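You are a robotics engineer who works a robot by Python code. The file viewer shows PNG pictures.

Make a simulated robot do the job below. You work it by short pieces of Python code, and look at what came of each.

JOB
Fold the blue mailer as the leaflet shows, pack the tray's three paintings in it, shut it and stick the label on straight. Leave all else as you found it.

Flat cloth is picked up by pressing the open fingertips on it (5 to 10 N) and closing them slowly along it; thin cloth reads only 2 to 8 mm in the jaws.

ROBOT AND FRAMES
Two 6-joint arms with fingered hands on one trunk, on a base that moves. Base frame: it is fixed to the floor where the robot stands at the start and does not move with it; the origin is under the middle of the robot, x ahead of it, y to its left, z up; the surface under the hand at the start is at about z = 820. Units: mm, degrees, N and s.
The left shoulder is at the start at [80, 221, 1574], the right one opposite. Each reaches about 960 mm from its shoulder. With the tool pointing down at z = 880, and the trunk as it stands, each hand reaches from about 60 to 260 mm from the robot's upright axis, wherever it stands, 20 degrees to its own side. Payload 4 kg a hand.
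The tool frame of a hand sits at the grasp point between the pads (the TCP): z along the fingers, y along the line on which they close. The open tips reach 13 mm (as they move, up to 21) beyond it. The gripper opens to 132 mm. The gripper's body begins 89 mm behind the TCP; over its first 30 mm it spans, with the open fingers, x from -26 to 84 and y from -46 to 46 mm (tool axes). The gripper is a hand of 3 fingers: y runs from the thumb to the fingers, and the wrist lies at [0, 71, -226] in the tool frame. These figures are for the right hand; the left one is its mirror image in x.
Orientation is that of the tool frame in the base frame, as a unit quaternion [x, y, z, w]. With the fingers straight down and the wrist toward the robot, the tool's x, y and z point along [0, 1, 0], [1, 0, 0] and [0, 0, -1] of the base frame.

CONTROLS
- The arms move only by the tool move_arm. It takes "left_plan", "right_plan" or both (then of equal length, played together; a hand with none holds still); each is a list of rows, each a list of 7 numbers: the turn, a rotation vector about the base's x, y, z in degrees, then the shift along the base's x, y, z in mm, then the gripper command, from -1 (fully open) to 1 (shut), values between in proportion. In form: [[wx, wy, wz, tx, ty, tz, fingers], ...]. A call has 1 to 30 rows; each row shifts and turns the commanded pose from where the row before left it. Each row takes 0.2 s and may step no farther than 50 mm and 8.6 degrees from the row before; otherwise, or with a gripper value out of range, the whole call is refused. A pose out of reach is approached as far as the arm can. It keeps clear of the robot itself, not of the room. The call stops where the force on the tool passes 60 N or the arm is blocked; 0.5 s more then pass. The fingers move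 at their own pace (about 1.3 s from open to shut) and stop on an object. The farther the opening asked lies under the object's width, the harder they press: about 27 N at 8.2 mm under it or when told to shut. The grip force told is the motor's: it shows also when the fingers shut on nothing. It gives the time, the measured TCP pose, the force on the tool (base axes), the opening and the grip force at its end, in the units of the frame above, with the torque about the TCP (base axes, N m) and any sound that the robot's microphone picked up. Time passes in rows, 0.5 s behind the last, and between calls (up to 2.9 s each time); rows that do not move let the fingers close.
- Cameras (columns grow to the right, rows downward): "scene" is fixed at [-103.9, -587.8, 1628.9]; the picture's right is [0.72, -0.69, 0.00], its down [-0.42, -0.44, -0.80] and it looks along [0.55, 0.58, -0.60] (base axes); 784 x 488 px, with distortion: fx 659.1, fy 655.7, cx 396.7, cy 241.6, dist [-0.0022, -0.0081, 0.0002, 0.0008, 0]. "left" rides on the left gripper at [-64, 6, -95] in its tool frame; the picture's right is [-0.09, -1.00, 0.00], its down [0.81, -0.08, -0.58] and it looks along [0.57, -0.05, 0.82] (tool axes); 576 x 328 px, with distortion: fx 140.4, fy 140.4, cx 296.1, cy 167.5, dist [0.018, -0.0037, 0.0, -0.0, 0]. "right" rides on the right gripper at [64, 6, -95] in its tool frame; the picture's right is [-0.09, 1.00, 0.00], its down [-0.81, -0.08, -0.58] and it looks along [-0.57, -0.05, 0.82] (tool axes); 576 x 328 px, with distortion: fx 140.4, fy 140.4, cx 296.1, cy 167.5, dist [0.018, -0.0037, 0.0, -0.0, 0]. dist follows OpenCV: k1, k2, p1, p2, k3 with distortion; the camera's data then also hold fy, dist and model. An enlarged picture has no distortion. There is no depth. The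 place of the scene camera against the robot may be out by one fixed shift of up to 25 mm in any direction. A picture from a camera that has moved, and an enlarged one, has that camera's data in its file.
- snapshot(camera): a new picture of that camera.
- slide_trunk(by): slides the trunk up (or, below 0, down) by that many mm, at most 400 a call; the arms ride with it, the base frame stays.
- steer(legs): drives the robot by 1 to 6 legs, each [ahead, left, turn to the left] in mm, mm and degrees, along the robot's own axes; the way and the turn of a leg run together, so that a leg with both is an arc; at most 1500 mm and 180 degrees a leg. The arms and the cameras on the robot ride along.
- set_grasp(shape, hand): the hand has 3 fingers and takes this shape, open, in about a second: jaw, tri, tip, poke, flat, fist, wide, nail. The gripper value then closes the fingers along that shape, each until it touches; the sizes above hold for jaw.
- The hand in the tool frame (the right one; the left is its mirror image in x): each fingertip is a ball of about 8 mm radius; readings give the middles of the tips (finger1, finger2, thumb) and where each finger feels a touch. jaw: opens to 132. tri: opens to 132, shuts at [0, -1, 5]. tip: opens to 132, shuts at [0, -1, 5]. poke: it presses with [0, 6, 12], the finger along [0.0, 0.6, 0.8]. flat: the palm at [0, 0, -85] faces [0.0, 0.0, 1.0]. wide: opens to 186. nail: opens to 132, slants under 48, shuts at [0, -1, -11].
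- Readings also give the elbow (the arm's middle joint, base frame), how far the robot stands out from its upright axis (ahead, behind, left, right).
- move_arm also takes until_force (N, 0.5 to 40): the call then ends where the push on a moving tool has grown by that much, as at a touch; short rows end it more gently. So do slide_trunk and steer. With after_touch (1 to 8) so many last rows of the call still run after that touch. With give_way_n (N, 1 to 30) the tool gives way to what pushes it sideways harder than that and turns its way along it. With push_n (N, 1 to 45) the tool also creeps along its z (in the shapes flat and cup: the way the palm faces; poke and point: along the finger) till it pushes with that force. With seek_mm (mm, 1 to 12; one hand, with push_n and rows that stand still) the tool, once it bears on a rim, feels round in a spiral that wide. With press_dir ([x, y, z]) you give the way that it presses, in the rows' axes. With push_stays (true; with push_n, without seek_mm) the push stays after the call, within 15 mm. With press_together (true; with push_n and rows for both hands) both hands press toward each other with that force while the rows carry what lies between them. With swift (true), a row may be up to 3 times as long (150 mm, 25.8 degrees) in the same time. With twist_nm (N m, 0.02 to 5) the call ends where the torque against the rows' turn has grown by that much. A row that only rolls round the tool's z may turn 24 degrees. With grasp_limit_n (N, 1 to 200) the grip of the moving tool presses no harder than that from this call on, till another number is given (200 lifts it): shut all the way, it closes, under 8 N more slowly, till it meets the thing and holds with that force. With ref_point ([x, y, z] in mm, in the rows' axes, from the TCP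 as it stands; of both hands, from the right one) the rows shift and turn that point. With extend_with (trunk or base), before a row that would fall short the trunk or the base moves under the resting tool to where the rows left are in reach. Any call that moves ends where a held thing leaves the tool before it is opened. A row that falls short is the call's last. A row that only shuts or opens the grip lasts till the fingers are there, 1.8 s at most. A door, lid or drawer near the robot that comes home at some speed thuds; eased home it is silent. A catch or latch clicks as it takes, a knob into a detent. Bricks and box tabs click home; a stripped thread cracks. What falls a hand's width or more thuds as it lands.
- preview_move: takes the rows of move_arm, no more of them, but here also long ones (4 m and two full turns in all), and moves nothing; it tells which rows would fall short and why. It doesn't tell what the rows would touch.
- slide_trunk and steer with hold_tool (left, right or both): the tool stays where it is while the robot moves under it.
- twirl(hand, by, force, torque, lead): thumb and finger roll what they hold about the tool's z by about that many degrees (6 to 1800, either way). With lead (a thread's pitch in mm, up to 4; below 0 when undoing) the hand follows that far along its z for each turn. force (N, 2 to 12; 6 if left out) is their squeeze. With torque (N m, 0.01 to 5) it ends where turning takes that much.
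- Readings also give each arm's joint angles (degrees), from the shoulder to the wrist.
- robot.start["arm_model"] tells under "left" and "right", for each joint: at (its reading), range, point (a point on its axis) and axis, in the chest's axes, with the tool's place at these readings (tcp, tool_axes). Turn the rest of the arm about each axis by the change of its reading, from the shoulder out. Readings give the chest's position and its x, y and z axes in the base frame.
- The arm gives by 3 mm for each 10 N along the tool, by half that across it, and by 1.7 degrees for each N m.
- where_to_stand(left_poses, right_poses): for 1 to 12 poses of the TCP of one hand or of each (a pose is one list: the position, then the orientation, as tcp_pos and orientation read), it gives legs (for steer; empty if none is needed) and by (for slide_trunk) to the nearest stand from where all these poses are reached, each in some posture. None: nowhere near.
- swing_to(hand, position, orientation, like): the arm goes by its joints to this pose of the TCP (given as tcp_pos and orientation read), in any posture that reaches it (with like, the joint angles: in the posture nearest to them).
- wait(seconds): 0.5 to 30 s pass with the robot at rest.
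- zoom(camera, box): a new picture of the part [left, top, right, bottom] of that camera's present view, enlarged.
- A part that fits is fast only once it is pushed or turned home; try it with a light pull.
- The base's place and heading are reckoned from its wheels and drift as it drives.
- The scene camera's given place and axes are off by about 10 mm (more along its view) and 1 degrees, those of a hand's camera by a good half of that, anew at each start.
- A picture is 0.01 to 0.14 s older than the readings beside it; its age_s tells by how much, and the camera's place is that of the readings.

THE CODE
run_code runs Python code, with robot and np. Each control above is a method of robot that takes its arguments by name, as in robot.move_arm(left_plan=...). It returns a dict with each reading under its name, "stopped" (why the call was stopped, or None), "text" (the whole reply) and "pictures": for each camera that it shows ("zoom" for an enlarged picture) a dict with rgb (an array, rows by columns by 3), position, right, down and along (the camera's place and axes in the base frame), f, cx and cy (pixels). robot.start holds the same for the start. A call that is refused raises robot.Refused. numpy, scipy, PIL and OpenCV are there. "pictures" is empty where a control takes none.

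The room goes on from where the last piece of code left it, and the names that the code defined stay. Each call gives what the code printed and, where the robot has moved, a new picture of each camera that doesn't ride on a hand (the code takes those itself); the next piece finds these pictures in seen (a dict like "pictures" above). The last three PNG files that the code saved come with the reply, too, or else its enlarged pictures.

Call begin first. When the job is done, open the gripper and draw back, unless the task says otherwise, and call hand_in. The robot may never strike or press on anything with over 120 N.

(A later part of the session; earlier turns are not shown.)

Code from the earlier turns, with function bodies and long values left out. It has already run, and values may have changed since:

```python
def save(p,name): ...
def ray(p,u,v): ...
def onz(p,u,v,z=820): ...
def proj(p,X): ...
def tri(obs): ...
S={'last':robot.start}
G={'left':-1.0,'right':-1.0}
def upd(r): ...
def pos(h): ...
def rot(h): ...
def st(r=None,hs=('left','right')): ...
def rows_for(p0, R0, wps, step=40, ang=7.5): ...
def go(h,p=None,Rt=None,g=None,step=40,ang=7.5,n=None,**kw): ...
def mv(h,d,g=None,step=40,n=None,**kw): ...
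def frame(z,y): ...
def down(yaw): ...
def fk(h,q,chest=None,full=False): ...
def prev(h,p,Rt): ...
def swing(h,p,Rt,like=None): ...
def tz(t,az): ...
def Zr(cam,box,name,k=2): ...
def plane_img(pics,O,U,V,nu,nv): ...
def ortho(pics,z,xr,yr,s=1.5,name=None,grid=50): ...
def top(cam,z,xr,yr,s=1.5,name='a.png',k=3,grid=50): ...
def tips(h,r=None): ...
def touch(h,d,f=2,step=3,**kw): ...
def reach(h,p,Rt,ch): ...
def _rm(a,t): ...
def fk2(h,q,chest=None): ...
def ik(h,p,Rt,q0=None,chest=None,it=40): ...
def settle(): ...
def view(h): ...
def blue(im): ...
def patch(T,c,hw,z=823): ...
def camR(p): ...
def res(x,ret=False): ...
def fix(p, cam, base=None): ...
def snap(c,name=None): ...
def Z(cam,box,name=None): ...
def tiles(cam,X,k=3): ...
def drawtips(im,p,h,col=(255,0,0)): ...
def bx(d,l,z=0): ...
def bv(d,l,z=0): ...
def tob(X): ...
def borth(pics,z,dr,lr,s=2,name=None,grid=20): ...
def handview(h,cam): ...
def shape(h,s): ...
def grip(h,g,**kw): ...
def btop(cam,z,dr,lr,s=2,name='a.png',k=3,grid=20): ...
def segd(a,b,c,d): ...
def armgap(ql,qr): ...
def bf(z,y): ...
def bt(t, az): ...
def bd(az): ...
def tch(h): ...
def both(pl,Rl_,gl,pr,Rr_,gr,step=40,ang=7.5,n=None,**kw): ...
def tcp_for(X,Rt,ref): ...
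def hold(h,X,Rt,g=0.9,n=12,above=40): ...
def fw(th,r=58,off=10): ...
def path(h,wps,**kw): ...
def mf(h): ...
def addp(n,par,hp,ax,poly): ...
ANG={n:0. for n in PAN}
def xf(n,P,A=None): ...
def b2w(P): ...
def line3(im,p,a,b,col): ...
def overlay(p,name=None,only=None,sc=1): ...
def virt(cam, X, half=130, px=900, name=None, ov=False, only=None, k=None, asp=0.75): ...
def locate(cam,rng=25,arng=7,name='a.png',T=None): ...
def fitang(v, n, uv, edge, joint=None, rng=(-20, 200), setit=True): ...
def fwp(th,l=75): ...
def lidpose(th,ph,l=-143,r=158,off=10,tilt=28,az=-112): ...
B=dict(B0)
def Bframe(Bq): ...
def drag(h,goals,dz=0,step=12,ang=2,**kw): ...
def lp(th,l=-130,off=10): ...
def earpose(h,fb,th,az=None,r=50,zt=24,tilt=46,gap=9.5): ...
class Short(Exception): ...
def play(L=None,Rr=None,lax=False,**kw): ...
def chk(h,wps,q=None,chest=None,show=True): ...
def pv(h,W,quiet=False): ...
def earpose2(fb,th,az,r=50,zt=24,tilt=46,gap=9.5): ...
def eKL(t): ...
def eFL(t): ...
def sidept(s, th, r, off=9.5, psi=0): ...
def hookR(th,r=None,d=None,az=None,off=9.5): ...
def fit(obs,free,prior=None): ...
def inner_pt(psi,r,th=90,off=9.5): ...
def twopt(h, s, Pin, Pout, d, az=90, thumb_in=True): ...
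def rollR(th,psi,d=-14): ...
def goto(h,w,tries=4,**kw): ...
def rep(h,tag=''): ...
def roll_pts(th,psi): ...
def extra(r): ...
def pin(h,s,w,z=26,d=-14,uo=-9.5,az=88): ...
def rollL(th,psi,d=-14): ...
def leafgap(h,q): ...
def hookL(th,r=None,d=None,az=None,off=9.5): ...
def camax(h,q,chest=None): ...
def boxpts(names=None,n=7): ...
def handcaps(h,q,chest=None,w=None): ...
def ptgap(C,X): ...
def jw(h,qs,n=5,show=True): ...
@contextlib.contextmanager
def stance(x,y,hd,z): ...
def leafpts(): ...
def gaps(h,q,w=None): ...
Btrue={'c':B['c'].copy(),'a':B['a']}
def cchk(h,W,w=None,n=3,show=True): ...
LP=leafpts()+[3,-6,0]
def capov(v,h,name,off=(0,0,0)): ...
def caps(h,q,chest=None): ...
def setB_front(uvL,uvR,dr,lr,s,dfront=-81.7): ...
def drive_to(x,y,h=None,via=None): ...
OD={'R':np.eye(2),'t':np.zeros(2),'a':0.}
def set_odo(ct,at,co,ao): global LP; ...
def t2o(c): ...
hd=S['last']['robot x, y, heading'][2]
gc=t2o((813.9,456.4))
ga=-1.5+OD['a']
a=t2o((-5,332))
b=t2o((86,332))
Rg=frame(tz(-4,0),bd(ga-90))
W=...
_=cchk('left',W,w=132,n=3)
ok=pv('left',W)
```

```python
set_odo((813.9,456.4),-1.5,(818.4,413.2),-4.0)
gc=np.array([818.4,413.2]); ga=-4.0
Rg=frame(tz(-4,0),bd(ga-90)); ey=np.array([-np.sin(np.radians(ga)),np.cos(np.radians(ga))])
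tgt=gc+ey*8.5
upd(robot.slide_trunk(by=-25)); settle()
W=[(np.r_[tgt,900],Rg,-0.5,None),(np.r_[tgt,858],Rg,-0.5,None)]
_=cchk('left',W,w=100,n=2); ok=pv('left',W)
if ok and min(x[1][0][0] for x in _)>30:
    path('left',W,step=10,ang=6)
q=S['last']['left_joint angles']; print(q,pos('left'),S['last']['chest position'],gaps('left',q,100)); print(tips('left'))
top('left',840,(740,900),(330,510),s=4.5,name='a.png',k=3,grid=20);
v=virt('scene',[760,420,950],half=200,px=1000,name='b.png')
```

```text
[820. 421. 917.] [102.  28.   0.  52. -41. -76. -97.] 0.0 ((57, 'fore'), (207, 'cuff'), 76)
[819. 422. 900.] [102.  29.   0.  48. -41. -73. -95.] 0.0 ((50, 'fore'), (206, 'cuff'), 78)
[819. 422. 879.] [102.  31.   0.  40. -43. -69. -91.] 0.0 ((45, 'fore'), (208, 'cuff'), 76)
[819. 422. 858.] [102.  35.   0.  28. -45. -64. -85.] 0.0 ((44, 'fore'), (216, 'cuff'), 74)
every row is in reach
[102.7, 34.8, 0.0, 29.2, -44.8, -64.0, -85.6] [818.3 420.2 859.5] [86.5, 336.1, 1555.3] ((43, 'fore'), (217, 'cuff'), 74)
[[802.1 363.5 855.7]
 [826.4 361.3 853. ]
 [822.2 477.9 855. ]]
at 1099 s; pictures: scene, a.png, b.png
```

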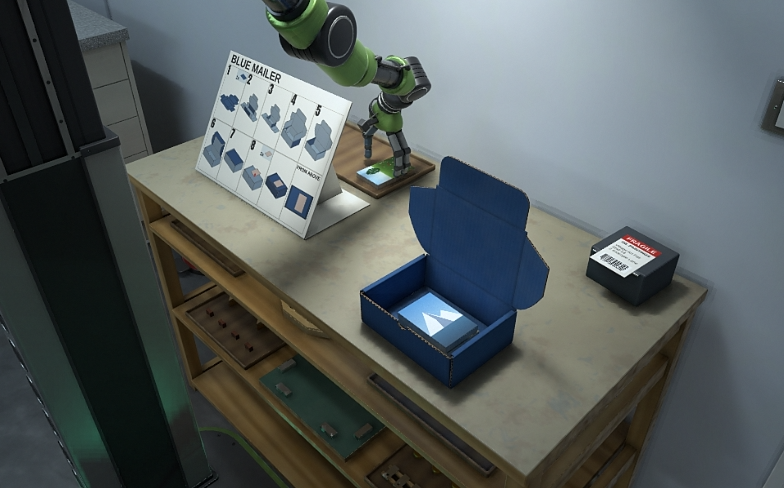

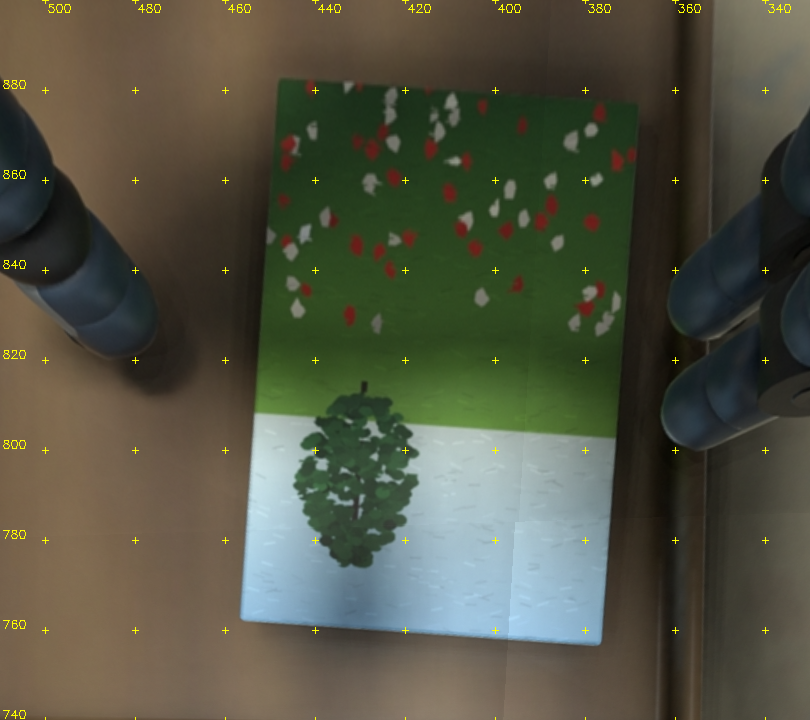

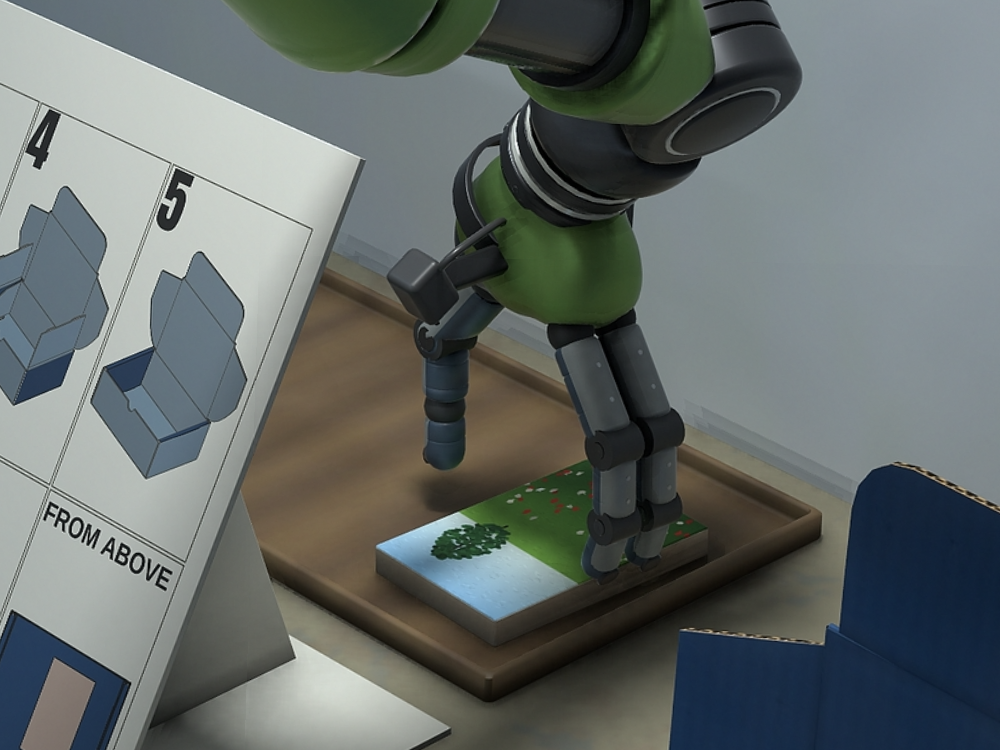

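```python
go('left',np.r_[tgt+[1,1],857],Rg,step=4)
r=upd(robot.slide_trunk(by=-17,until_force=1.5)); print(r['stopped']); settle()
q=S['last']['left_joint angles']; print(q,pos('left'),S['last']['chest position'],gaps('left',q,100),mf('left'),S['last'].get('left_touch')); print(tips('left'))
v=virt('scene',[815,390,845],half=70,px=900,name='b.png',k=6)
```

```text
the force on the tool changed by as much as was asked; the commanded pose is now the measured one
[102.9, 36.6, 0.0, 25.0, -45.8, -61.9, -84.3] [818.2 422.4 842.5] [84.3, 334.6, 1543.3] ((35, 'fore'), (213, 'cuff'), 75) [ 0.1 -0.   0.5] [None, [14.9, 63.5, 6.8], None]
[[801.6 365.9 838.7]
 [826.  365.6 836.7]
 [822.6 480.  837.9]]
at 1103 s; pictures: scene, b.png
```

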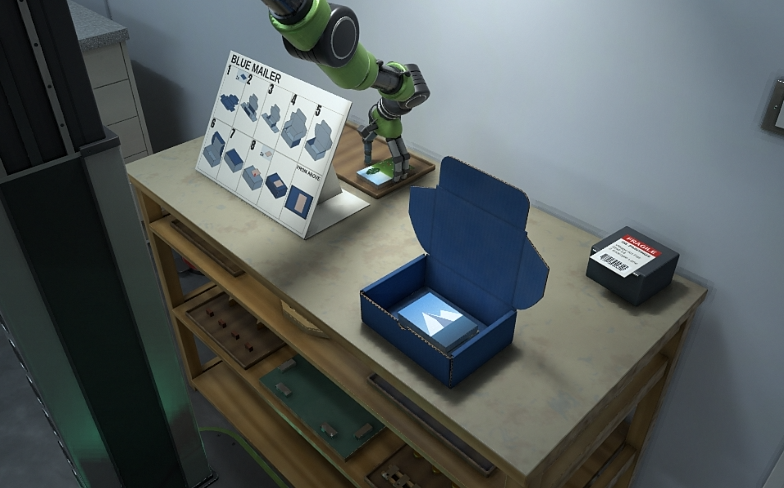

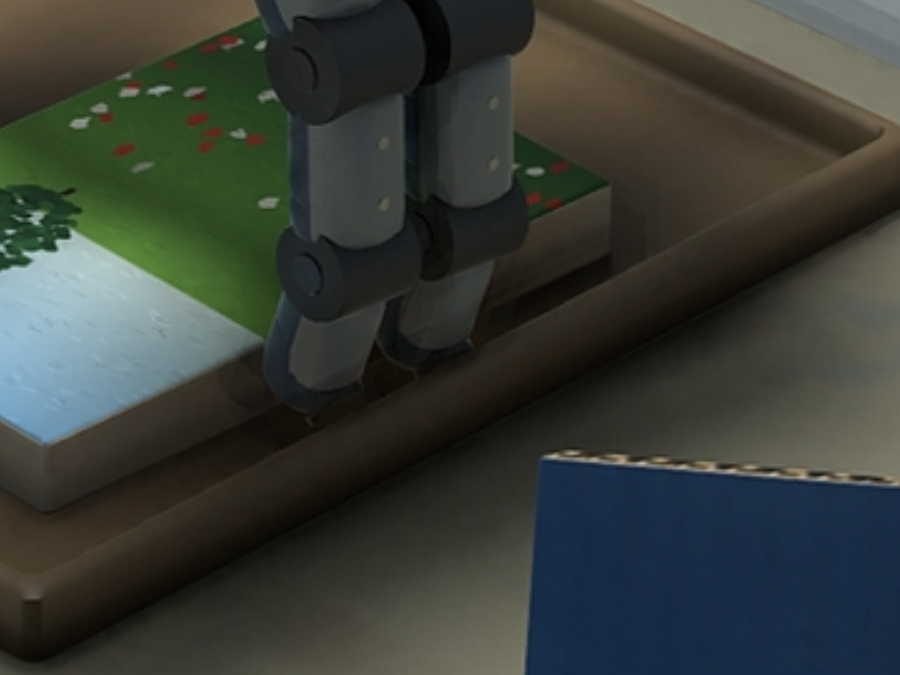

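```python
mv('left',np.r_[ey*7,0],step=2); print(mf('left'),S['last'].get('left_touch'))
r=upd(robot.slide_trunk(by=-4,until_force=1.5)); settle(); print(r['stopped'],pos('left'),mf('left'))
upd(robot.slide_trunk(by=0.8)); settle()
r=grip('left',0.05,grasp_limit_n=4); r=play(L=[[0]*6+[0.05]]*3)
print(S['last']['left_grip_width'],S['last']['left_grasp_force'],S['last'].get('left_touch'),mf('left'),tips('left'))
if 68<S['last']['left_grip_width']<84:
    upd(robot.slide_trunk(by=1579-S['last']['chest position'][2])); settle()
    mv('left',[3,0,50],step=12)
    print(S['last']['left_grip_width'],S['last']['left_grasp_force'],S['last'].get('left_touch'),mf('left'),pos('left'))
pp=pos('left')
top('left',pp[2]+1,(pp[0]-90,pp[0]+90),(pp[1]-90,pp[1]+90),s=4,name='a.png',k=3,grid=20);
v=virt('scene',pp,half=120,px=800,name='b.png',k=6)
```

```text
[ 0.1 -0.6  0.6] None
the force on the tool changed by as much as was asked; the commanded pose is now the measured one [819.1 429.8 839.4] [-0.1  0.1  0.2]
73.4 4.5 [[-9.9, 37.7, 5.0], [11.7, 38.4, 5.5], [-1.0, -39.1, 3.8]] [-0.1 -0.1  0.3] [[804.5 387.4 835.9]
 [828.5 385.7 833.6]
 [823.7 476.8 836. ]]
73.3 3.7 [[-11.1, 38.5, 5.5], [12.8, 38.2, 5.5], [-0.2, -38.5, 4.0]] [-0.2 -0.3 -0.6] [822.9 429.2 927.7]
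at 1114 s; pictures: scene, a.png, b.png
```

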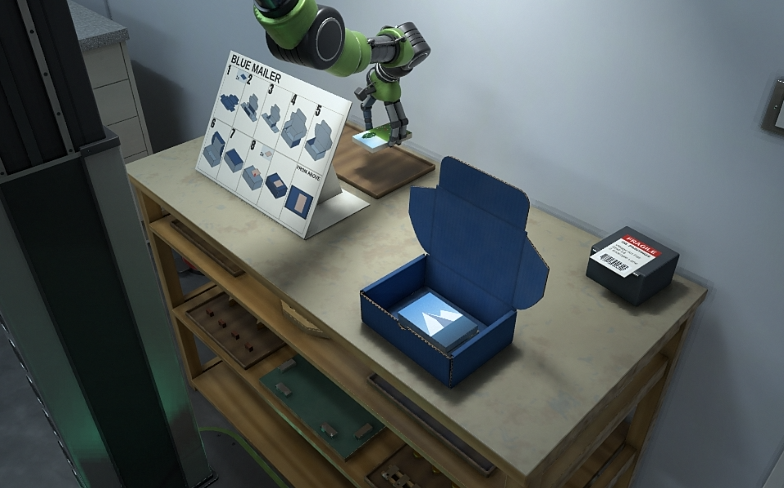

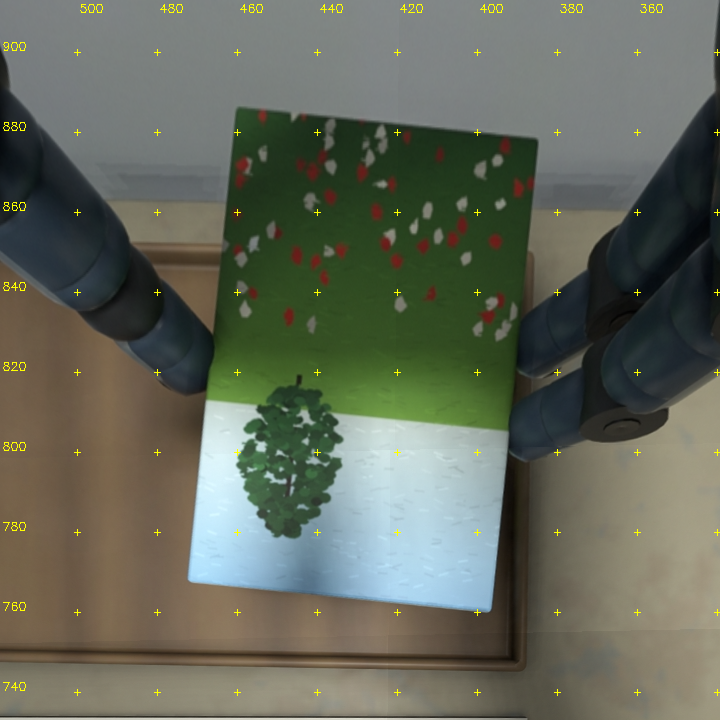

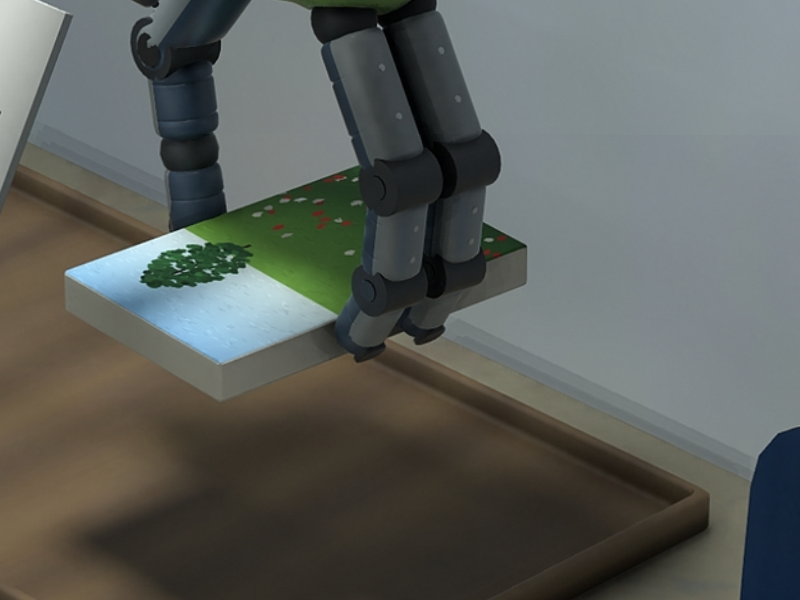

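```python
g=G['left']
Rrel=down(ga-90).inv()*rot('left')
def RR(yaw,t=0,az=0): return frame(tz(t,az),bd(yaw))*Rrel
W=[(np.array([815,370,1030.]),RR(-96),g,None),(np.array([770,270,1120.]),RR(-115,8,-20),g,None),(np.array([640,240,1130.]),RR(-145,12,-45),g,None),(np.array([490,190,1080.]),RR(-175,8,-60),g,None),(bx(-20,60,200),RR(B['a']-180),g,None),(bx(-10,0,160),RR(B['a']-180),g,None)]
_=cchk('left',W,w=80,n=3); ok=pv('left',W)
q,e=ik('left',bx(3,-2,45),RR(B['a']-180),[20,0,0,90,-30,-60,-120]); print(q,e,gaps('left',q,92))
```

```text
[820. 409. 962.] [ 101.   26.    0.   58.  -40.  -79. -100.] 0.0 ((72, 'cam'), (220, 'cuff'), 77)
[818. 390. 996.] [  99.   24.    0.   68.  -40.  -86. -103.] 0.0 ((70, 'cam'), (216, 'cuff'), 80)
[ 815.  370. 1030.] [  97.   23.    0.   75.  -40.  -91. -106.] 0.0 ((81, 'cam'), (211, 'elbow'), 82)
[ 800.  337. 1060.] [  93.   17.    0.   88.  -39.  -94. -111.] 0.0 ((84, 'cam'), (201, 'cuff'), 108)
[ 785.  303. 1090.] [  90.   13.    0.   98.  -38.  -95. -116.] 0.0 ((101, 'cam'), (195, 'cuff'), 129)
[ 770.  270. 1120.] [  86.   10.    0.  108.  -37.  -97. -120.] 0.0 ((125, 'th'), (194, 'cuff'), 149)
[ 727.  260. 1123.] [  85.    2.    0.  118.  -33.  -93. -127.] 0.0 ((99, 'th'), (164, 'f'), 185)
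[ 683.  250. 1127.] [  85.   -6.    0.  127.  -28.  -89. -134.] 0.0 ((82, 'th'), (141, 'f'), 220)
[ 640.  240. 1130.] [  84.  -14.    0.  135.  -22.  -84. -140.] 0.0 ((83, 'th'), (128, 'f'), 257)
[ 590.  223. 1113.] [  80.  -24.    0.  139.  -20.  -77. -144.] 0.0 ((103, 'th'), (115, 'f'), 300)
[ 540.  207. 1097.] [  74.  -33.    0.  142.  -20.  -70. -145.] 0.0 ((136, 'th'), (116, 'th'), 346)
[ 490.  190. 1080.] [  63.  -42.    0.  143.  -23.  -63. -142.] 0.0 ((178, 'th'), (103, 'th'), 393)
[ 488.  136. 1060.] [  44.  -35.    0.  137.  -32.  -74. -129.] 0.0 ((223, 'th'), (66, 'th'), 395)
[ 485.   81. 1040.] [  33.  -27.    0.  129.  -35.  -81. -124.] 0.0 ((256, 'cam'), (41, 'th'), 397)
[ 483.   27. 1020.] [  27.  -18.    0.  120.  -36.  -85. -122.] 0.0 ((295, 'cam'), (35, 'th'), 398)
[ 485.    7. 1007.] [  26.  -15.    0.  115.  -37.  -84. -120.] 0.0 ((307, 'cam'), (32, 'th'), 396)
[488. -13. 993.] [  24.  -12.    0.  111.  -37.  -83. -118.] 0.0 ((313, 'elbow'), (28, 'th'), 394)
[490. -33. 980.] [  23.   -9.    0.  106.  -38.  -83. -116.] 0.0 ((308, 'elbow'), (23, 'th'), 391)
left hand would fall short: row 15, 16, 17, 18, 19, 20, 21 (row 15: the arm would meet the robot's body; short by 9.0 mm and 2.0 degrees; another posture of the arm reaches the last pose; with extend_with the robot looks for a place from which the rows are in reach)
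[  25.4   -5.4    0.    82.5  -40.7  -66.2 -104.8] 0.0043398778684315045 ((305, 'elbow'), (-1, 'th'), 372)
at 1114 s; pictures: scene
```

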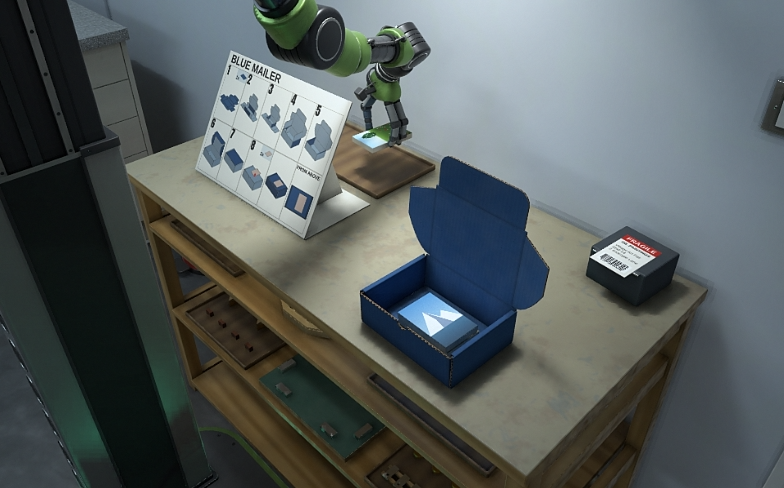

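```python
W=[(np.array([815,370,1030.]),RR(-96),g,None),(np.array([775,270,1120.]),RR(-115,8,-20),g,None),(np.array([745,230,1185.]),RR(-140,14,-30),g,None)]
_=cchk('left',W,w=80,n=1); ok=pv('left',W)
if ok:
    path('left',W,step=28,ang=6)
    X=S['last']['robot x, y, heading']; drive_to(X[0]-125,X[1])
    W=[(np.array([500,170,1130.]),RR(-172,10,-40),g,None),(bx(-30,60,230),RR(B['a']-180),g,None),(bx(-20,0,160),RR(B['a']-180),g,None)]
    _=cchk('left',W,w=75,n=3); ok=pv('left',W)
print(S['last']['left_grip_width'],S['last'].get('left_touch'))
```

```text
[ 815.  370. 1030.] [  97.   23.    0.   75.  -40.  -91. -106.] 0.0 ((81, 'cam'), (211, 'elbow'), 82)
[ 775.  270. 1120.] [  86.   11.    0.  107.  -37.  -96. -120.] 0.0 ((128, 'cam'), (193, 'cuff'), 144)
[ 745.  230. 1185.] [  83.    5.    0.  125.  -27.  -92. -138.] 0.0 ((161, 'f'), (189, 'f'), 158)
every row is in reach
None [-42.2, 334.8, -91.7]
[ 577.  209. 1168.] [  80.   -3.    0.  131.  -24.  -87. -144.] 0.0 ((141, 'th'), (139, 'f'), 320)
[ 539.  190. 1149.] [  77.  -10.    0.  134.  -21.  -82. -149.] 0.0 ((169, 'th'), (144, 'f'), 354)
[ 500.  170. 1130.] [  72.  -17.    0.  137.  -18.  -76. -154.] 0.0 ((204, 'th'), (128, 'th'), 389)
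[ 491.  123. 1103.] [  62.  -15.    0.  131.  -23.  -78. -148.] 0.0 ((243, 'th'), (84, 'th'), 396)
[ 482.   75. 1077.] [  53.  -12.    0.  124.  -27.  -79. -144.] 0.0 ((278, 'cam'), (49, 'th'), 403)
[ 473.   28. 1050.] [  46.   -7.    0.  116.  -29.  -80. -141.] 0.0 ((309, 'cam'), (48, 'th'), 411)
[ 475.    7. 1027.] [  44.   -5.    0.  110.  -30.  -78. -137.] 0.0 ((317, 'cam'), (44, 'th'), 408)
[ 478.  -13. 1003.] [  42.   -3.    0.  104.  -31.  -75. -133.] 0.0 ((326, 'cam'), (42, 'th'), 406)
[480. -33. 980.] [  40.   -1.    0.   97.  -33.  -73. -130.] 0.0 ((337, 'cam'), (35, 'th'), 404)
every row is in reach
73.3 [[-11.5, 38.3, 4.1], [11.6, 38.3, 4.8], [-0.6, -38.5, 3.3]]
at 1121 s; pictures: scene
```

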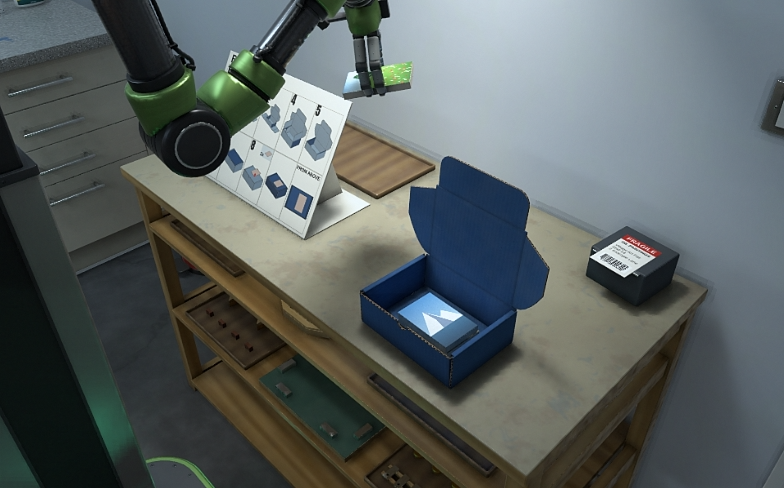

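```python
r=path('left',W,step=28,ang=6); print(r['stopped'],S['last']['left_grip_width'],S['last'].get('left_touch'))
Tb=btop('left',75,(-120,120),(-140,140),s=3.5,name='a.png',k=3,grid=20)
v=virt('scene',bx(15,30,100),half=200,px=900,name='b.png')
```

```text
None 73.3 [[-11.2, 37.9, 5.3], [12.2, 37.7, 5.5], [-0.4, -38.8, 4.8]]
at 1127 s; pictures: scene, a.png, b.png
```

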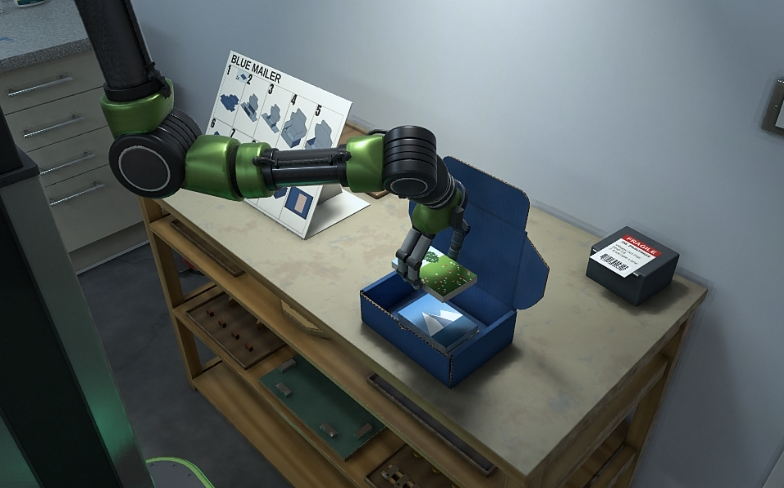

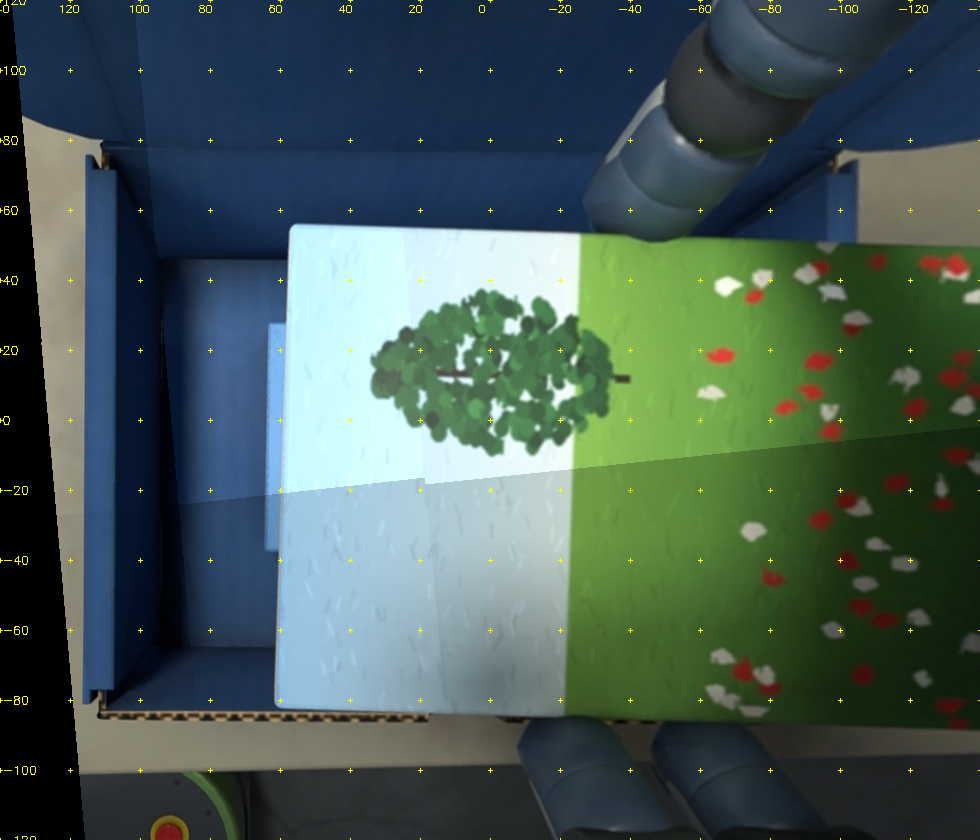

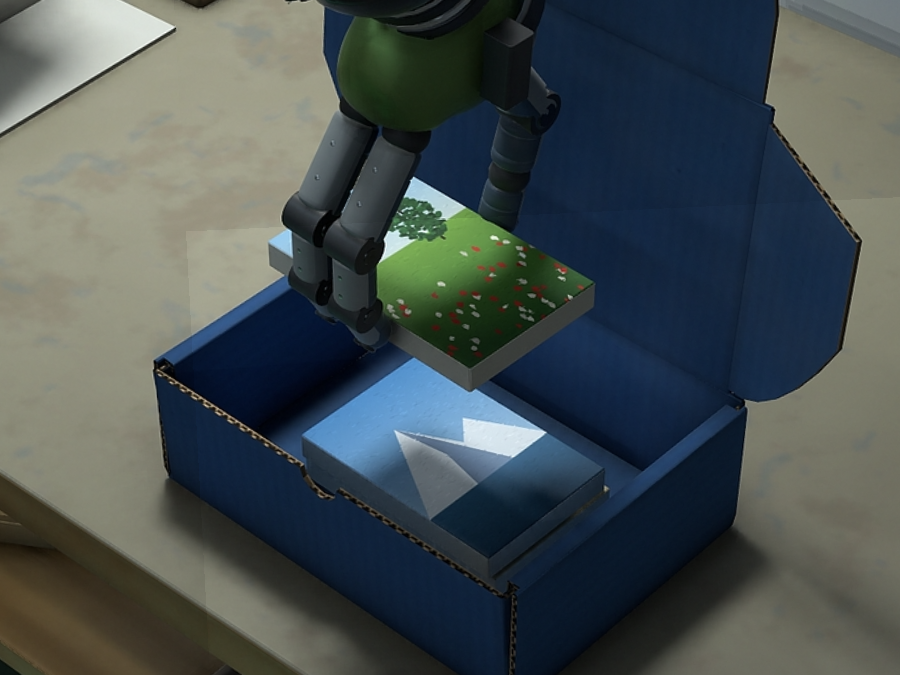

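```python
B['c']=bx(-3.2,5)[:2]; B['a']-=0.4
Rpl=RR(B['a']-180+1.0)
go('left',bx(0,-2,110),Rpl,step=18)
go('left',bx(1,-2,68),Rpl,step=12); print(mf('left'))
r=touch('left',[0,0,-26],1.5,2); print(r['stopped'],tob(pos('left')),mf('left'),S['last'].get('left_touch'))
if 42<tob(pos('left'))[2]<54:
    grip('left',-0.40); play(L=[[0]*6+[-0.40]]); print(S['last']['left_grip_width'],S['last'].get('left_touch'),mf('left'))
    go('left',bx(0,-2,75),Rpl,step=8)
    go('left',bx(-25,0,160),Rpl,step=20)
Tb=btop('left',48,(-110,110),(-140,140),s=3.5,name='a.png',k=3,grid=20)
v=virt('scene',bx(10,25,40),half=170,px=900,name='b.png')
```

```text
[-0.2 -0.1 -0.3]
stopped in row 13 (left hand): the force on the tool changed by as much as was asked; the commanded pose now lies on the row's line, as far along as the tool got [ 2.2 -0.7 46.1] [0.2 0.  0.1] [[-10.6, 37.4, 5.0], [11.9, 38.2, 5.2], [0.4, -38.4, 4.9]]
91.3 None [ 0.3 -0.4  0.2]
at 1140 s; pictures: scene, a.png, b.png
```

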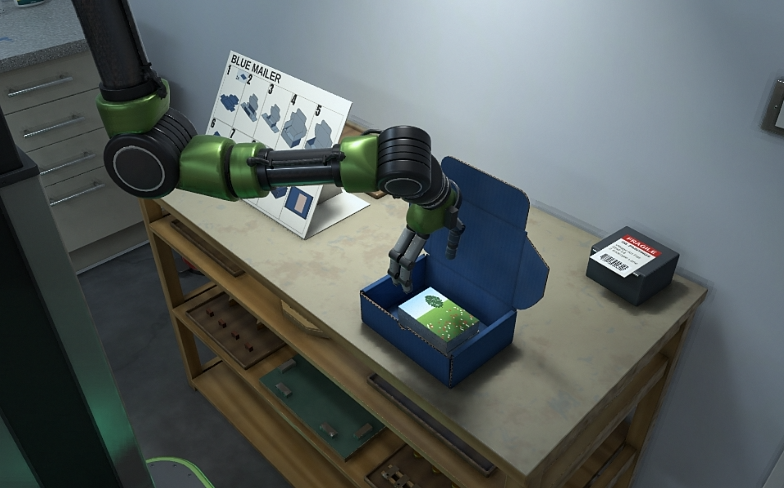

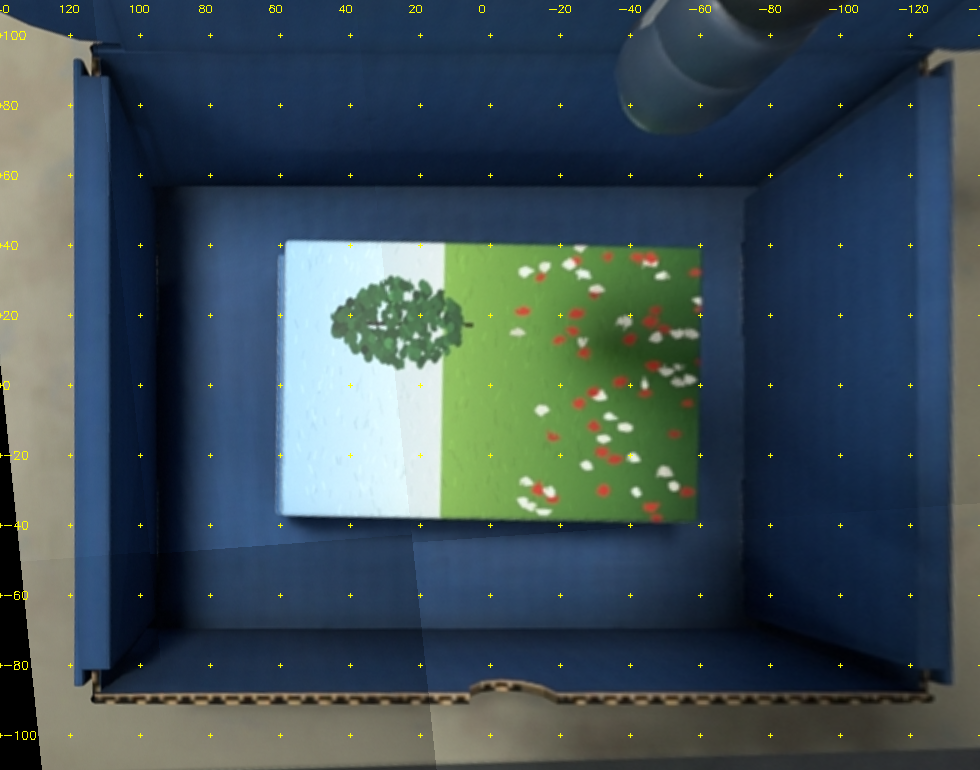

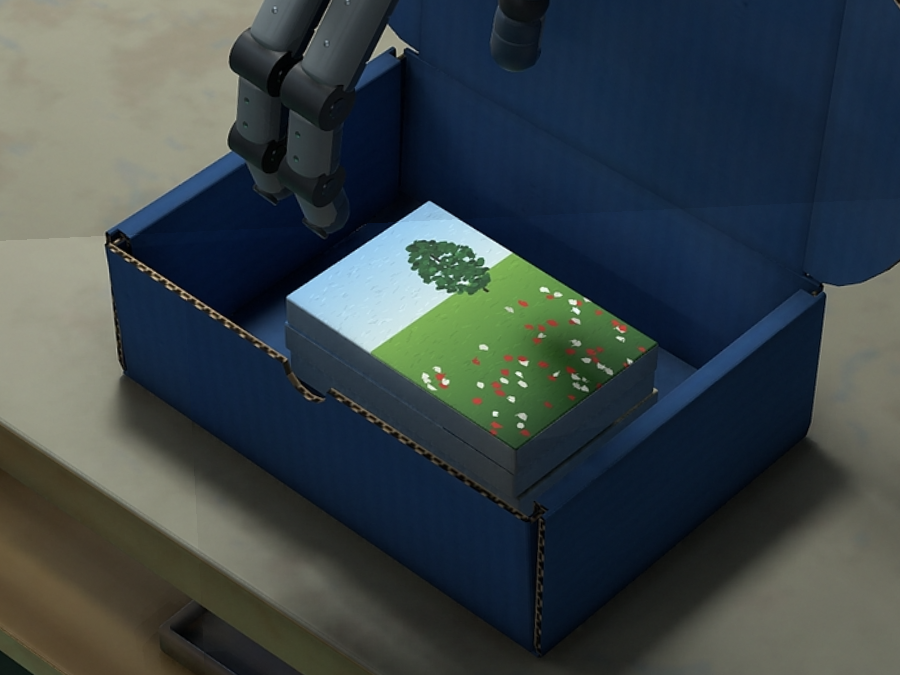

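```python
def lidfr(al,K=None):
    K=ANG['K'] if K is None else K
    H=np.array([77+71*np.cos(np.radians(K)),0,1.5+71*np.sin(np.radians(K))]); a=np.radians(al)
    return H,np.array([-np.cos(a),0,np.sin(a)]),np.array([-np.sin(a),0,-np.cos(a)])
EL=np.array([0,1.,0])
def set_al(al): ANG['Lid']=180-al-ANG['K']
def get_al(): return 180-ANG['Lid']-ANG['K']
def dustpose(sg,al,ph,s=110,w=38,lam=30,tau=10,back=0,K=None):
    H,u,n=lidfr(al,K); f=np.radians(ph); wd=sg*EL*np.cos(f)+n*np.sin(f); o=-n*np.cos(f)+sg*EL*np.sin(f)
    P=H+u*s+sg*97.5*EL+wd*w; z0=-(u*np.cos(np.radians(lam))+wd*np.sin(np.radians(lam))); z=z0*np.cos(np.radians(tau))+o*np.sin(np.radians(tau))
    return bx(*(P-5*z-z0*back)),bf(z,o)
def tuckpose(al,th,r=40,l=-72,lam=30,ys=-1,back=0,K=None):
    H,u,n=lidfr(al,K); f=np.radians(th); rd=u*np.cos(f)+n*np.sin(f); o=-n*np.cos(f)+u*np.sin(f)
    P=H+u*151.5+rd*r+EL*l; z=-np.sign(l)*EL*np.cos(np.radians(lam))-rd*np.sin(np.radians(lam))
    return bx(*(P-(5+back)*z)),bf(z,o*ys)
def run_ik(h,P,q0):
    q=np.array(q0,float); out=[]
    for p,Rt in P:
        q,e=ik(h,p,Rt,q,it=60); out.append((q.copy(),e))
    return out
Bsave=dict(B); B['c']=Btrue['c'].copy(); B['a']=Btrue['a']; LPs=LP; LP=leafpts()
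print(get_al())
seq=[(94,0),(94,25),(94,50),(92,75),(88,95),(70,95),(52,95),(34,95)]
for xs,zc in ((0,1575),(-40,1575),(40,1575),(-40,1500)):
  for tau in (10,):
    with stance(xs,-4,0,zc):
        o=run_ik('left',[dustpose(1,a,f,tau=tau,back=45 if i==0 else 0) for i,(a,f) in enumerate([seq[0]]+seq)],[5,30,0,50,30,-100,20])
        print(xs,zc,tau); 
        for q,e in o: print('  ',q.round().astype(int).tolist(),round(e,1))
```

```text
93.88120078553116
0 1575 10
   [6, 33, 0, 58, 28, -115, -4] 73.5
   [4, 34, 0, 50, 27, -115, -5] 26.5
   [4, 20, 0, 73, 39, -113, 23] 0.0
   [0, 9, 0, 88, 42, -98, 49] 0.0
   [-8, 1, 0, 97, 35, -77, 74] 0.0
   [-17, -2, 0, 99, 20, -59, 98] 0.0
   [-22, -14, 0, 99, 19, -30, 91] 0.0
   [-28, -18, 0, 86, -12, 5, 116] 0.0
   [-32, -9, 0, 56, 7, 42, 91] 0.0
-40 1575 10
   [5, 43, 0, 39, 26, -115, -8] 25.7
   [3, 47, 0, 24, 25, -109, -11] 0.0
   [3, 27, 0, 61, 38, -110, 21] 0.0
   [0, 16, 0, 79, 42, -96, 47] 0.0
   [-7, 7, 0, 90, 35, -76, 72] 0.0
   [-15, 3, 0, 93, 22, -59, 96] 0.0
   [-19, -9, 0, 94, 23, -31, 87] 0.0
   [-24, -13, 0, 82, 125, -6, -22] 0.0
   [-28, -4, 0, 50, 164, -43, -84] 83.5
40 1575 10
   [7, 25, 0, 71, 30, -115, -1] 105.7
   [4, 25, 0, 64, 29, -115, -2] 58.9
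   [4, 13, 0, 82, 40, -115, 25] 2.4
   [0, 3, 0, 95, 42, -99, 50] 0.0
   [-9, -5, 0, 103, 34, -77, 75] 0.0
   [-19, -8, 0, 105, 19, -58, 101] 0.0
   [-26, -20, 0, 103, 14, -28, 98] 0.0
   [-34, -22, 0, 89, 37, 7, 69] 0.0
   [-40, -14, 0, 60, 18, 44, 83] 0.0
-40 1500 10
   [6, 41, 0, 57, 31, -115, 1] 113.1
   [3, 40, 0, 51, 30, -115, -1] 69.3
   [4, 27, 0, 74, 42, -115, 30] 27.7
   [0, 17, 0, 90, 43, -105, 55] 0.0
   [-7, 9, 0, 100, 34, -87, 79] 0.0
   [-15, 5, 0, 104, 20, -70, 101] 0.0
   [-19, -9, 0, 107, 17, -43, 94] 0.0
   [-24, -17, 0, 98, 28, -10, 75] 0.0
   [-27, -14, 0, 77, -1, 26, 97] 0.0
at 1140 s; pictures: none, as the robot has not moved
```

```python
seq=[(94,20),(94,45),(92,70),(88,95),(75,95),(62,95),(52,95),(43,95),(34,95)]
for xs,zc,tau,lam in ((-30,1580,0,30),(-60,1580,0,30),(-60,1580,-6,30),(-60,1580,0,24)):
    with stance(xs,-4,0,zc):
        o=run_ik('left',[dustpose(1,a,f,tau=tau,lam=lam) for a,f in seq],[5,30,0,50,30,-100,20])
        print(xs,zc,tau,lam)
        for (q,e),sq in zip(o,seq): print('  ',sq,q.round().astype(int).tolist(),round(e,1))
```

```text
-30 1580 0 30
   (94, 20) [4, 38, 0, 39, 36, -114, 10] 0.0
   (94, 45) [4, 22, 0, 67, 47, -106, 38] 0.0
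   (92, 70) [0, 9, 0, 85, 47, -86, 60] 0.0
   (88, 95) [-10, 1, 0, 94, 37, -60, 84] 0.0
   (75, 95) [-12, -8, 0, 95, 44, -43, 69] 0.0
   (62, 95) [-14, -14, 0, 90, 67, -28, 38] 0.0
   (52, 95) [-15, -14, 0, 81, 107, -24, -7] 0.0
   (43, 95) [-17, -12, 0, 69, 138, -32, -44] 0.0
   (34, 95) [-18, -6, 0, 50, 153, -48, -65] 0.0
-60 1580 0 30
   (94, 20) [4, 52, 0, 12, 34, -103, 2] 6.5
   (94, 45) [4, 28, 0, 58, 47, -104, 36] 0.0
   (92, 70) [0, 14, 0, 79, 48, -85, 59] 0.0
   (88, 95) [-9, 5, 0, 88, 38, -60, 83] 0.0
   (75, 95) [-11, -4, 0, 91, 45, -44, 68] 0.0
   (62, 95) [-12, -9, 0, 86, 67, -29, 38] 0.0
   (52, 95) [-14, -10, 0, 77, 104, -25, -5] 0.0
   (43, 95) [-15, -8, 0, 65, 134, -33, -41] 0.0
   (34, 95) [-15, -1, 0, 45, 150, -49, -64] 0.0
-60 1580 -6 30
   (94, 20) [4, 53, 0, 12, 34, -107, 2] 75.6
   (94, 45) [5, 52, 0, 12, 46, -97, 17] 45.9
   (92, 70) [5, 55, 0, 12, 58, -82, 25] 156.8
   (88, 95) [3, 59, 0, 12, 76, -67, 19] 324.1
   (75, 95) [3, 41, 0, 12, 111, -72, -34] 301.9
   (62, 95) [-3, 30, 0, 12, 130, -73, -54] 225.8
   (52, 95) [-6, 25, 0, 12, 138, -73, -62] 159.5
   (43, 95) [-8, 20, 0, 12, 142, -73, -67] 97.2
   (34, 95) [-9, 16, 0, 12, 144, -72, -71] 34.2
-60 1580 0 24
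   (94, 20) [2, 53, 0, 12, 30, -103, 7] 5.7
   (94, 45) [2, 30, 0, 55, 43, -105, 40] 0.0
   (92, 70) [-1, 18, 0, 76, 45, -89, 64] 0.0
   (88, 95) [-8, 8, 0, 86, 37, -66, 87] 0.0
   (75, 95) [-10, -1, 0, 91, 42, -51, 75] 0.0
   (62, 95) [-12, -8, 0, 89, 56, -35, 52] 0.0
   (52, 95) [-13, -10, 0, 82, 84, -26, 18] 0.0
   (43, 95) [-14, -9, 0, 71, 119, -28, -23] 0.0
   (34, 95) [-15, -5, 0, 55, 142, -40, -52] 0.0
at 1140 s; pictures: none, as the robot has not moved
```

```python
for xs in (-15,-30):
  with stance(xs,-4,0,1580):
    for a,f in ((94,25),(94,32),(88,20),(88,26),(84,20)):
        o=run_ik('left',[dustpose(1,a,f,tau=0,w=38),dustpose(1,a,f,tau=0,back=45),dustpose(1,a,f,tau=0,w=85,s=125)],[5,30,0,50,30,-100,20])
        print(xs,a,f,[(q[[1,3,5]].round().astype(int).tolist(),round(e,1)) for q,e in o])
print('tuck')
for xs,ys_,zc in ((-25,-4,1580),(-25,-4,1480)):
  for ys in (-1,1):
    with stance(xs,ys_,0,zc):
        P=[tuckpose(94,0,ys=ys,back=45)]+[tuckpose(94,t,ys=ys) for t in (0,25,50,70,90,108)]+[tuckpose(94,70,ys=ys,back=60)]
        best=None
        for q0 in ([0,20,0,80,60,-60,120],[0,20,0,80,-60,-60,-120],[0,20,0,80,60,-60,0],[0,20,0,80,-60,-60,0],[0,20,0,80,100,-60,-120],[0,20,0,80,100,-60,120]):
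            o=run_ik('right',P,q0); sc=sum(e for q,e in o)
            if best is None or sc<best[0]-.1: best=(sc,o)
        print(xs,zc,ys)
        for q,e in best[1]: print('  ',q.round().astype(int).tolist(),round(e,1))
```

```text
-15 94 25 [([31, 53, -115], 7.4), ([28, 63, -115], 54.7), ([27, 61, -115], 49.9)]
-15 94 32 [([26, 60, -114], 0.0), ([24, 70, -115], 36.3), ([22, 69, -115], 34.4)]
-15 88 20 [([27, 59, -115], 10.9), ([25, 69, -115], 58.8), ([24, 66, -115], 49.1)]
-15 88 26 [([23, 64, -115], 0.0), ([21, 74, -115], 42.8), ([20, 72, -115], 36.4)]
-15 84 20 [([23, 66, -115], 3.5), ([20, 76, -115], 50.0), ([20, 72, -115], 39.5)]
-30 94 25 [([34, 47, -114], 0.0), ([31, 58, -115], 44.6), ([30, 56, -115], 39.2)]
-30 94 32 [([29, 55, -112], 0.0), ([27, 66, -115], 28.6), ([25, 65, -115], 26.5)]
-30 88 20 [([30, 54, -115], 0.7), ([27, 65, -115], 49.7), ([27, 61, -115], 39.4)]
-30 88 26 [([26, 60, -113], 0.0), ([24, 70, -115], 35.5), ([23, 68, -115], 28.7)]
-30 84 20 [([25, 61, -114], 0.0), ([23, 72, -115], 42.4), ([23, 67, -115], 31.4)]
tuck
-25 1580 -1
   [10, 20, 0, 74, 59, -63, 172] 46.5
   [6, 19, 0, 72, 59, -57, 172] 43.3
   [7, 9, 0, 78, 82, -48, 148] 0.0
   [7, 5, 0, 72, 114, -55, 104] 0.0
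   [7, 8, 0, 58, 129, -72, 75] 0.0
   [7, 23, 0, 23, 134, -101, 45] 0.0
   [7, 39, 0, 12, 124, -115, 16] 36.6
   [16, 33, 0, 12, 127, -104, 59] 77.4
-25 1580 1
   [8, 55, 0, 12, 43, -115, -25] 45.5
   [5, 53, 0, 12, 45, -115, -23] 36.4
   [5, 32, 0, 53, 44, -115, -29] 15.1
   [6, 18, 0, 72, 42, -104, -43] 0.0
   [6, 10, 0, 78, 42, -88, -58] 0.0
   [7, 6, 0, 76, 48, -70, -78] 0.0
   [7, 6, 0, 67, 62, -55, -103] 0.0
   [14, 7, 0, 84, 42, -95, -62] 0.0
-25 1480 -1
   [10, 22, 0, 88, 53, -72, 172] 113.1
   [6, 21, 0, 86, 52, -67, 172] 114.0
   [7, 9, 0, 95, 69, -53, 169] 0.0
   [7, 2, 0, 93, 100, -49, 125] 0.0
   [7, 2, 0, 83, 123, -61, 91] 0.0
   [7, 6, 0, 68, 134, -80, 66] 0.0
   [7, 16, 0, 46, 136, -102, 45] 0.0
   [16, -1, 0, 89, 119, -67, 99] 0.0
-25 1480 1
   [10, 49, 0, 42, 59, -115, -1] 153.8
   [6, 47, 0, 40, 58, -115, -2] 121.9
   [6, 31, 0, 72, 53, -115, -13] 90.0
   [6, 19, 0, 88, 46, -115, -31] 6.2
   [6, 10, 0, 95, 43, -100, -47] 0.0
   [7, 4, 0, 95, 45, -81, -65] 0.0
   [7, 2, 0, 89, 53, -64, -86] 0.0
   [14, 8, 0, 100, 44, -107, -50] 0.0
at 1140 s; pictures: none, as the robot has not moved
```

```python
def margin(h,o):
    m=99
    for q,e in o:
        if e>.5: return -e
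        m=min(m,115-abs(q[5]),172-abs(q[6]),164-abs(q[4]),q[3]-18,147-q[3],abs(q[5])-15,q[1]+20,107-abs(q[0]))
    return m
import time; t0=time.time(); res=[]
for ys,q0 in ((-1,[0,15,0,80,70,-50,150]),(1,[0,30,0,60,45,-100,-20])):
 for lam in (0,15,30,45):
  P=[tuckpose(94,0,ys=ys,lam=lam,back=45)]+[tuckpose(94,t,ys=ys,lam=lam) for t in (0,35,70,108)]
  for xs in (-60,30,110):
   for y_ in (-260,-130,0,130):
    for zc in (1440,1510,1580):
      with stance(xs,y_,0,zc):
        q=np.array(q0,float); o=[]
        for p,Rt in P:
            q,e=ik('right',p,Rt,q,it=25); o.append((q.copy(),e))
            if e>.5: break
        res.append((round(margin('right',o),1),ys,lam,xs,y_,zc,o[0][0].round().astype(int).tolist(),o[-1][0].round().astype(int).tolist()))
res.sort(reverse=True); print(time.time()-t0); print(*res[:12],sep='\n')
```

```text
3.0087473392486572
(np.float64(2.0), 1, 15, 110, -260, 1580, [-16, 25, 0, 54, 75, -113, -4], [-31, -1, 0, 77, 49, -37, -80])
(np.float64(0.1), 1, 0, 110, -260, 1440, [-15, 21, 0, 72, 94, -115, 7], [-26, 4, 0, 98, 41, -70, -74])
(np.float64(0.0), 1, 30, 110, -260, 1580, [-18, 24, 0, 66, 68, -115, 14], [-39, -5, 0, 79, 32, -20, -51])
(np.float64(0.0), 1, 0, 110, -260, 1510, [-15, 23, 0, 56, 88, -115, -8], [-26, 4, 0, 86, 45, -62, -82])
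(-1.4, -1, 15, -60, 130, 1510, [25, 35, 0, 50, 77, -74, 172], [25, 35, 0, 50, 77, -74, 172])
(-3.3, 1, 15, 30, -260, 1510, [-14, 39, 0, 42, 76, -115, -2], [-14, 39, 0, 42, 76, -115, -2])
(-3.3, -1, 0, -60, 130, 1510, [26, 46, 0, 16, 94, -77, 155], [23, 44, 0, 12, 113, -90, 119])
(-3.8, 1, 0, 110, -260, 1580, [-15, 33, 0, 25, 79, -113, -30], [-20, 40, 0, 12, 79, -107, -35])
(np.float64(-4.1), 1, 45, 30, -260, 1580, [-20, 44, 0, 42, 55, -115, 15], [-40, 4, 0, 67, -9, -11, -1])
(-4.5, 1, 15, 110, -260, 1510, [-16, 22, 0, 70, 81, -115, 11], [-16, 22, 0, 70, 81, -115, 11])
(-6.0, 1, 30, 30, -260, 1580, [-16, 43, 0, 34, 62, -112, -1], [-20, 52, 0, 12, 61, -102, -10])
(-6.4, 1, 45, -60, -260, 1440, [-17, 71, 0, 12, 53, -114, 11], [-17, 71, 0, 12, 53, -114, 11])
at 1140 s; pictures: none, as the robot has not moved
```

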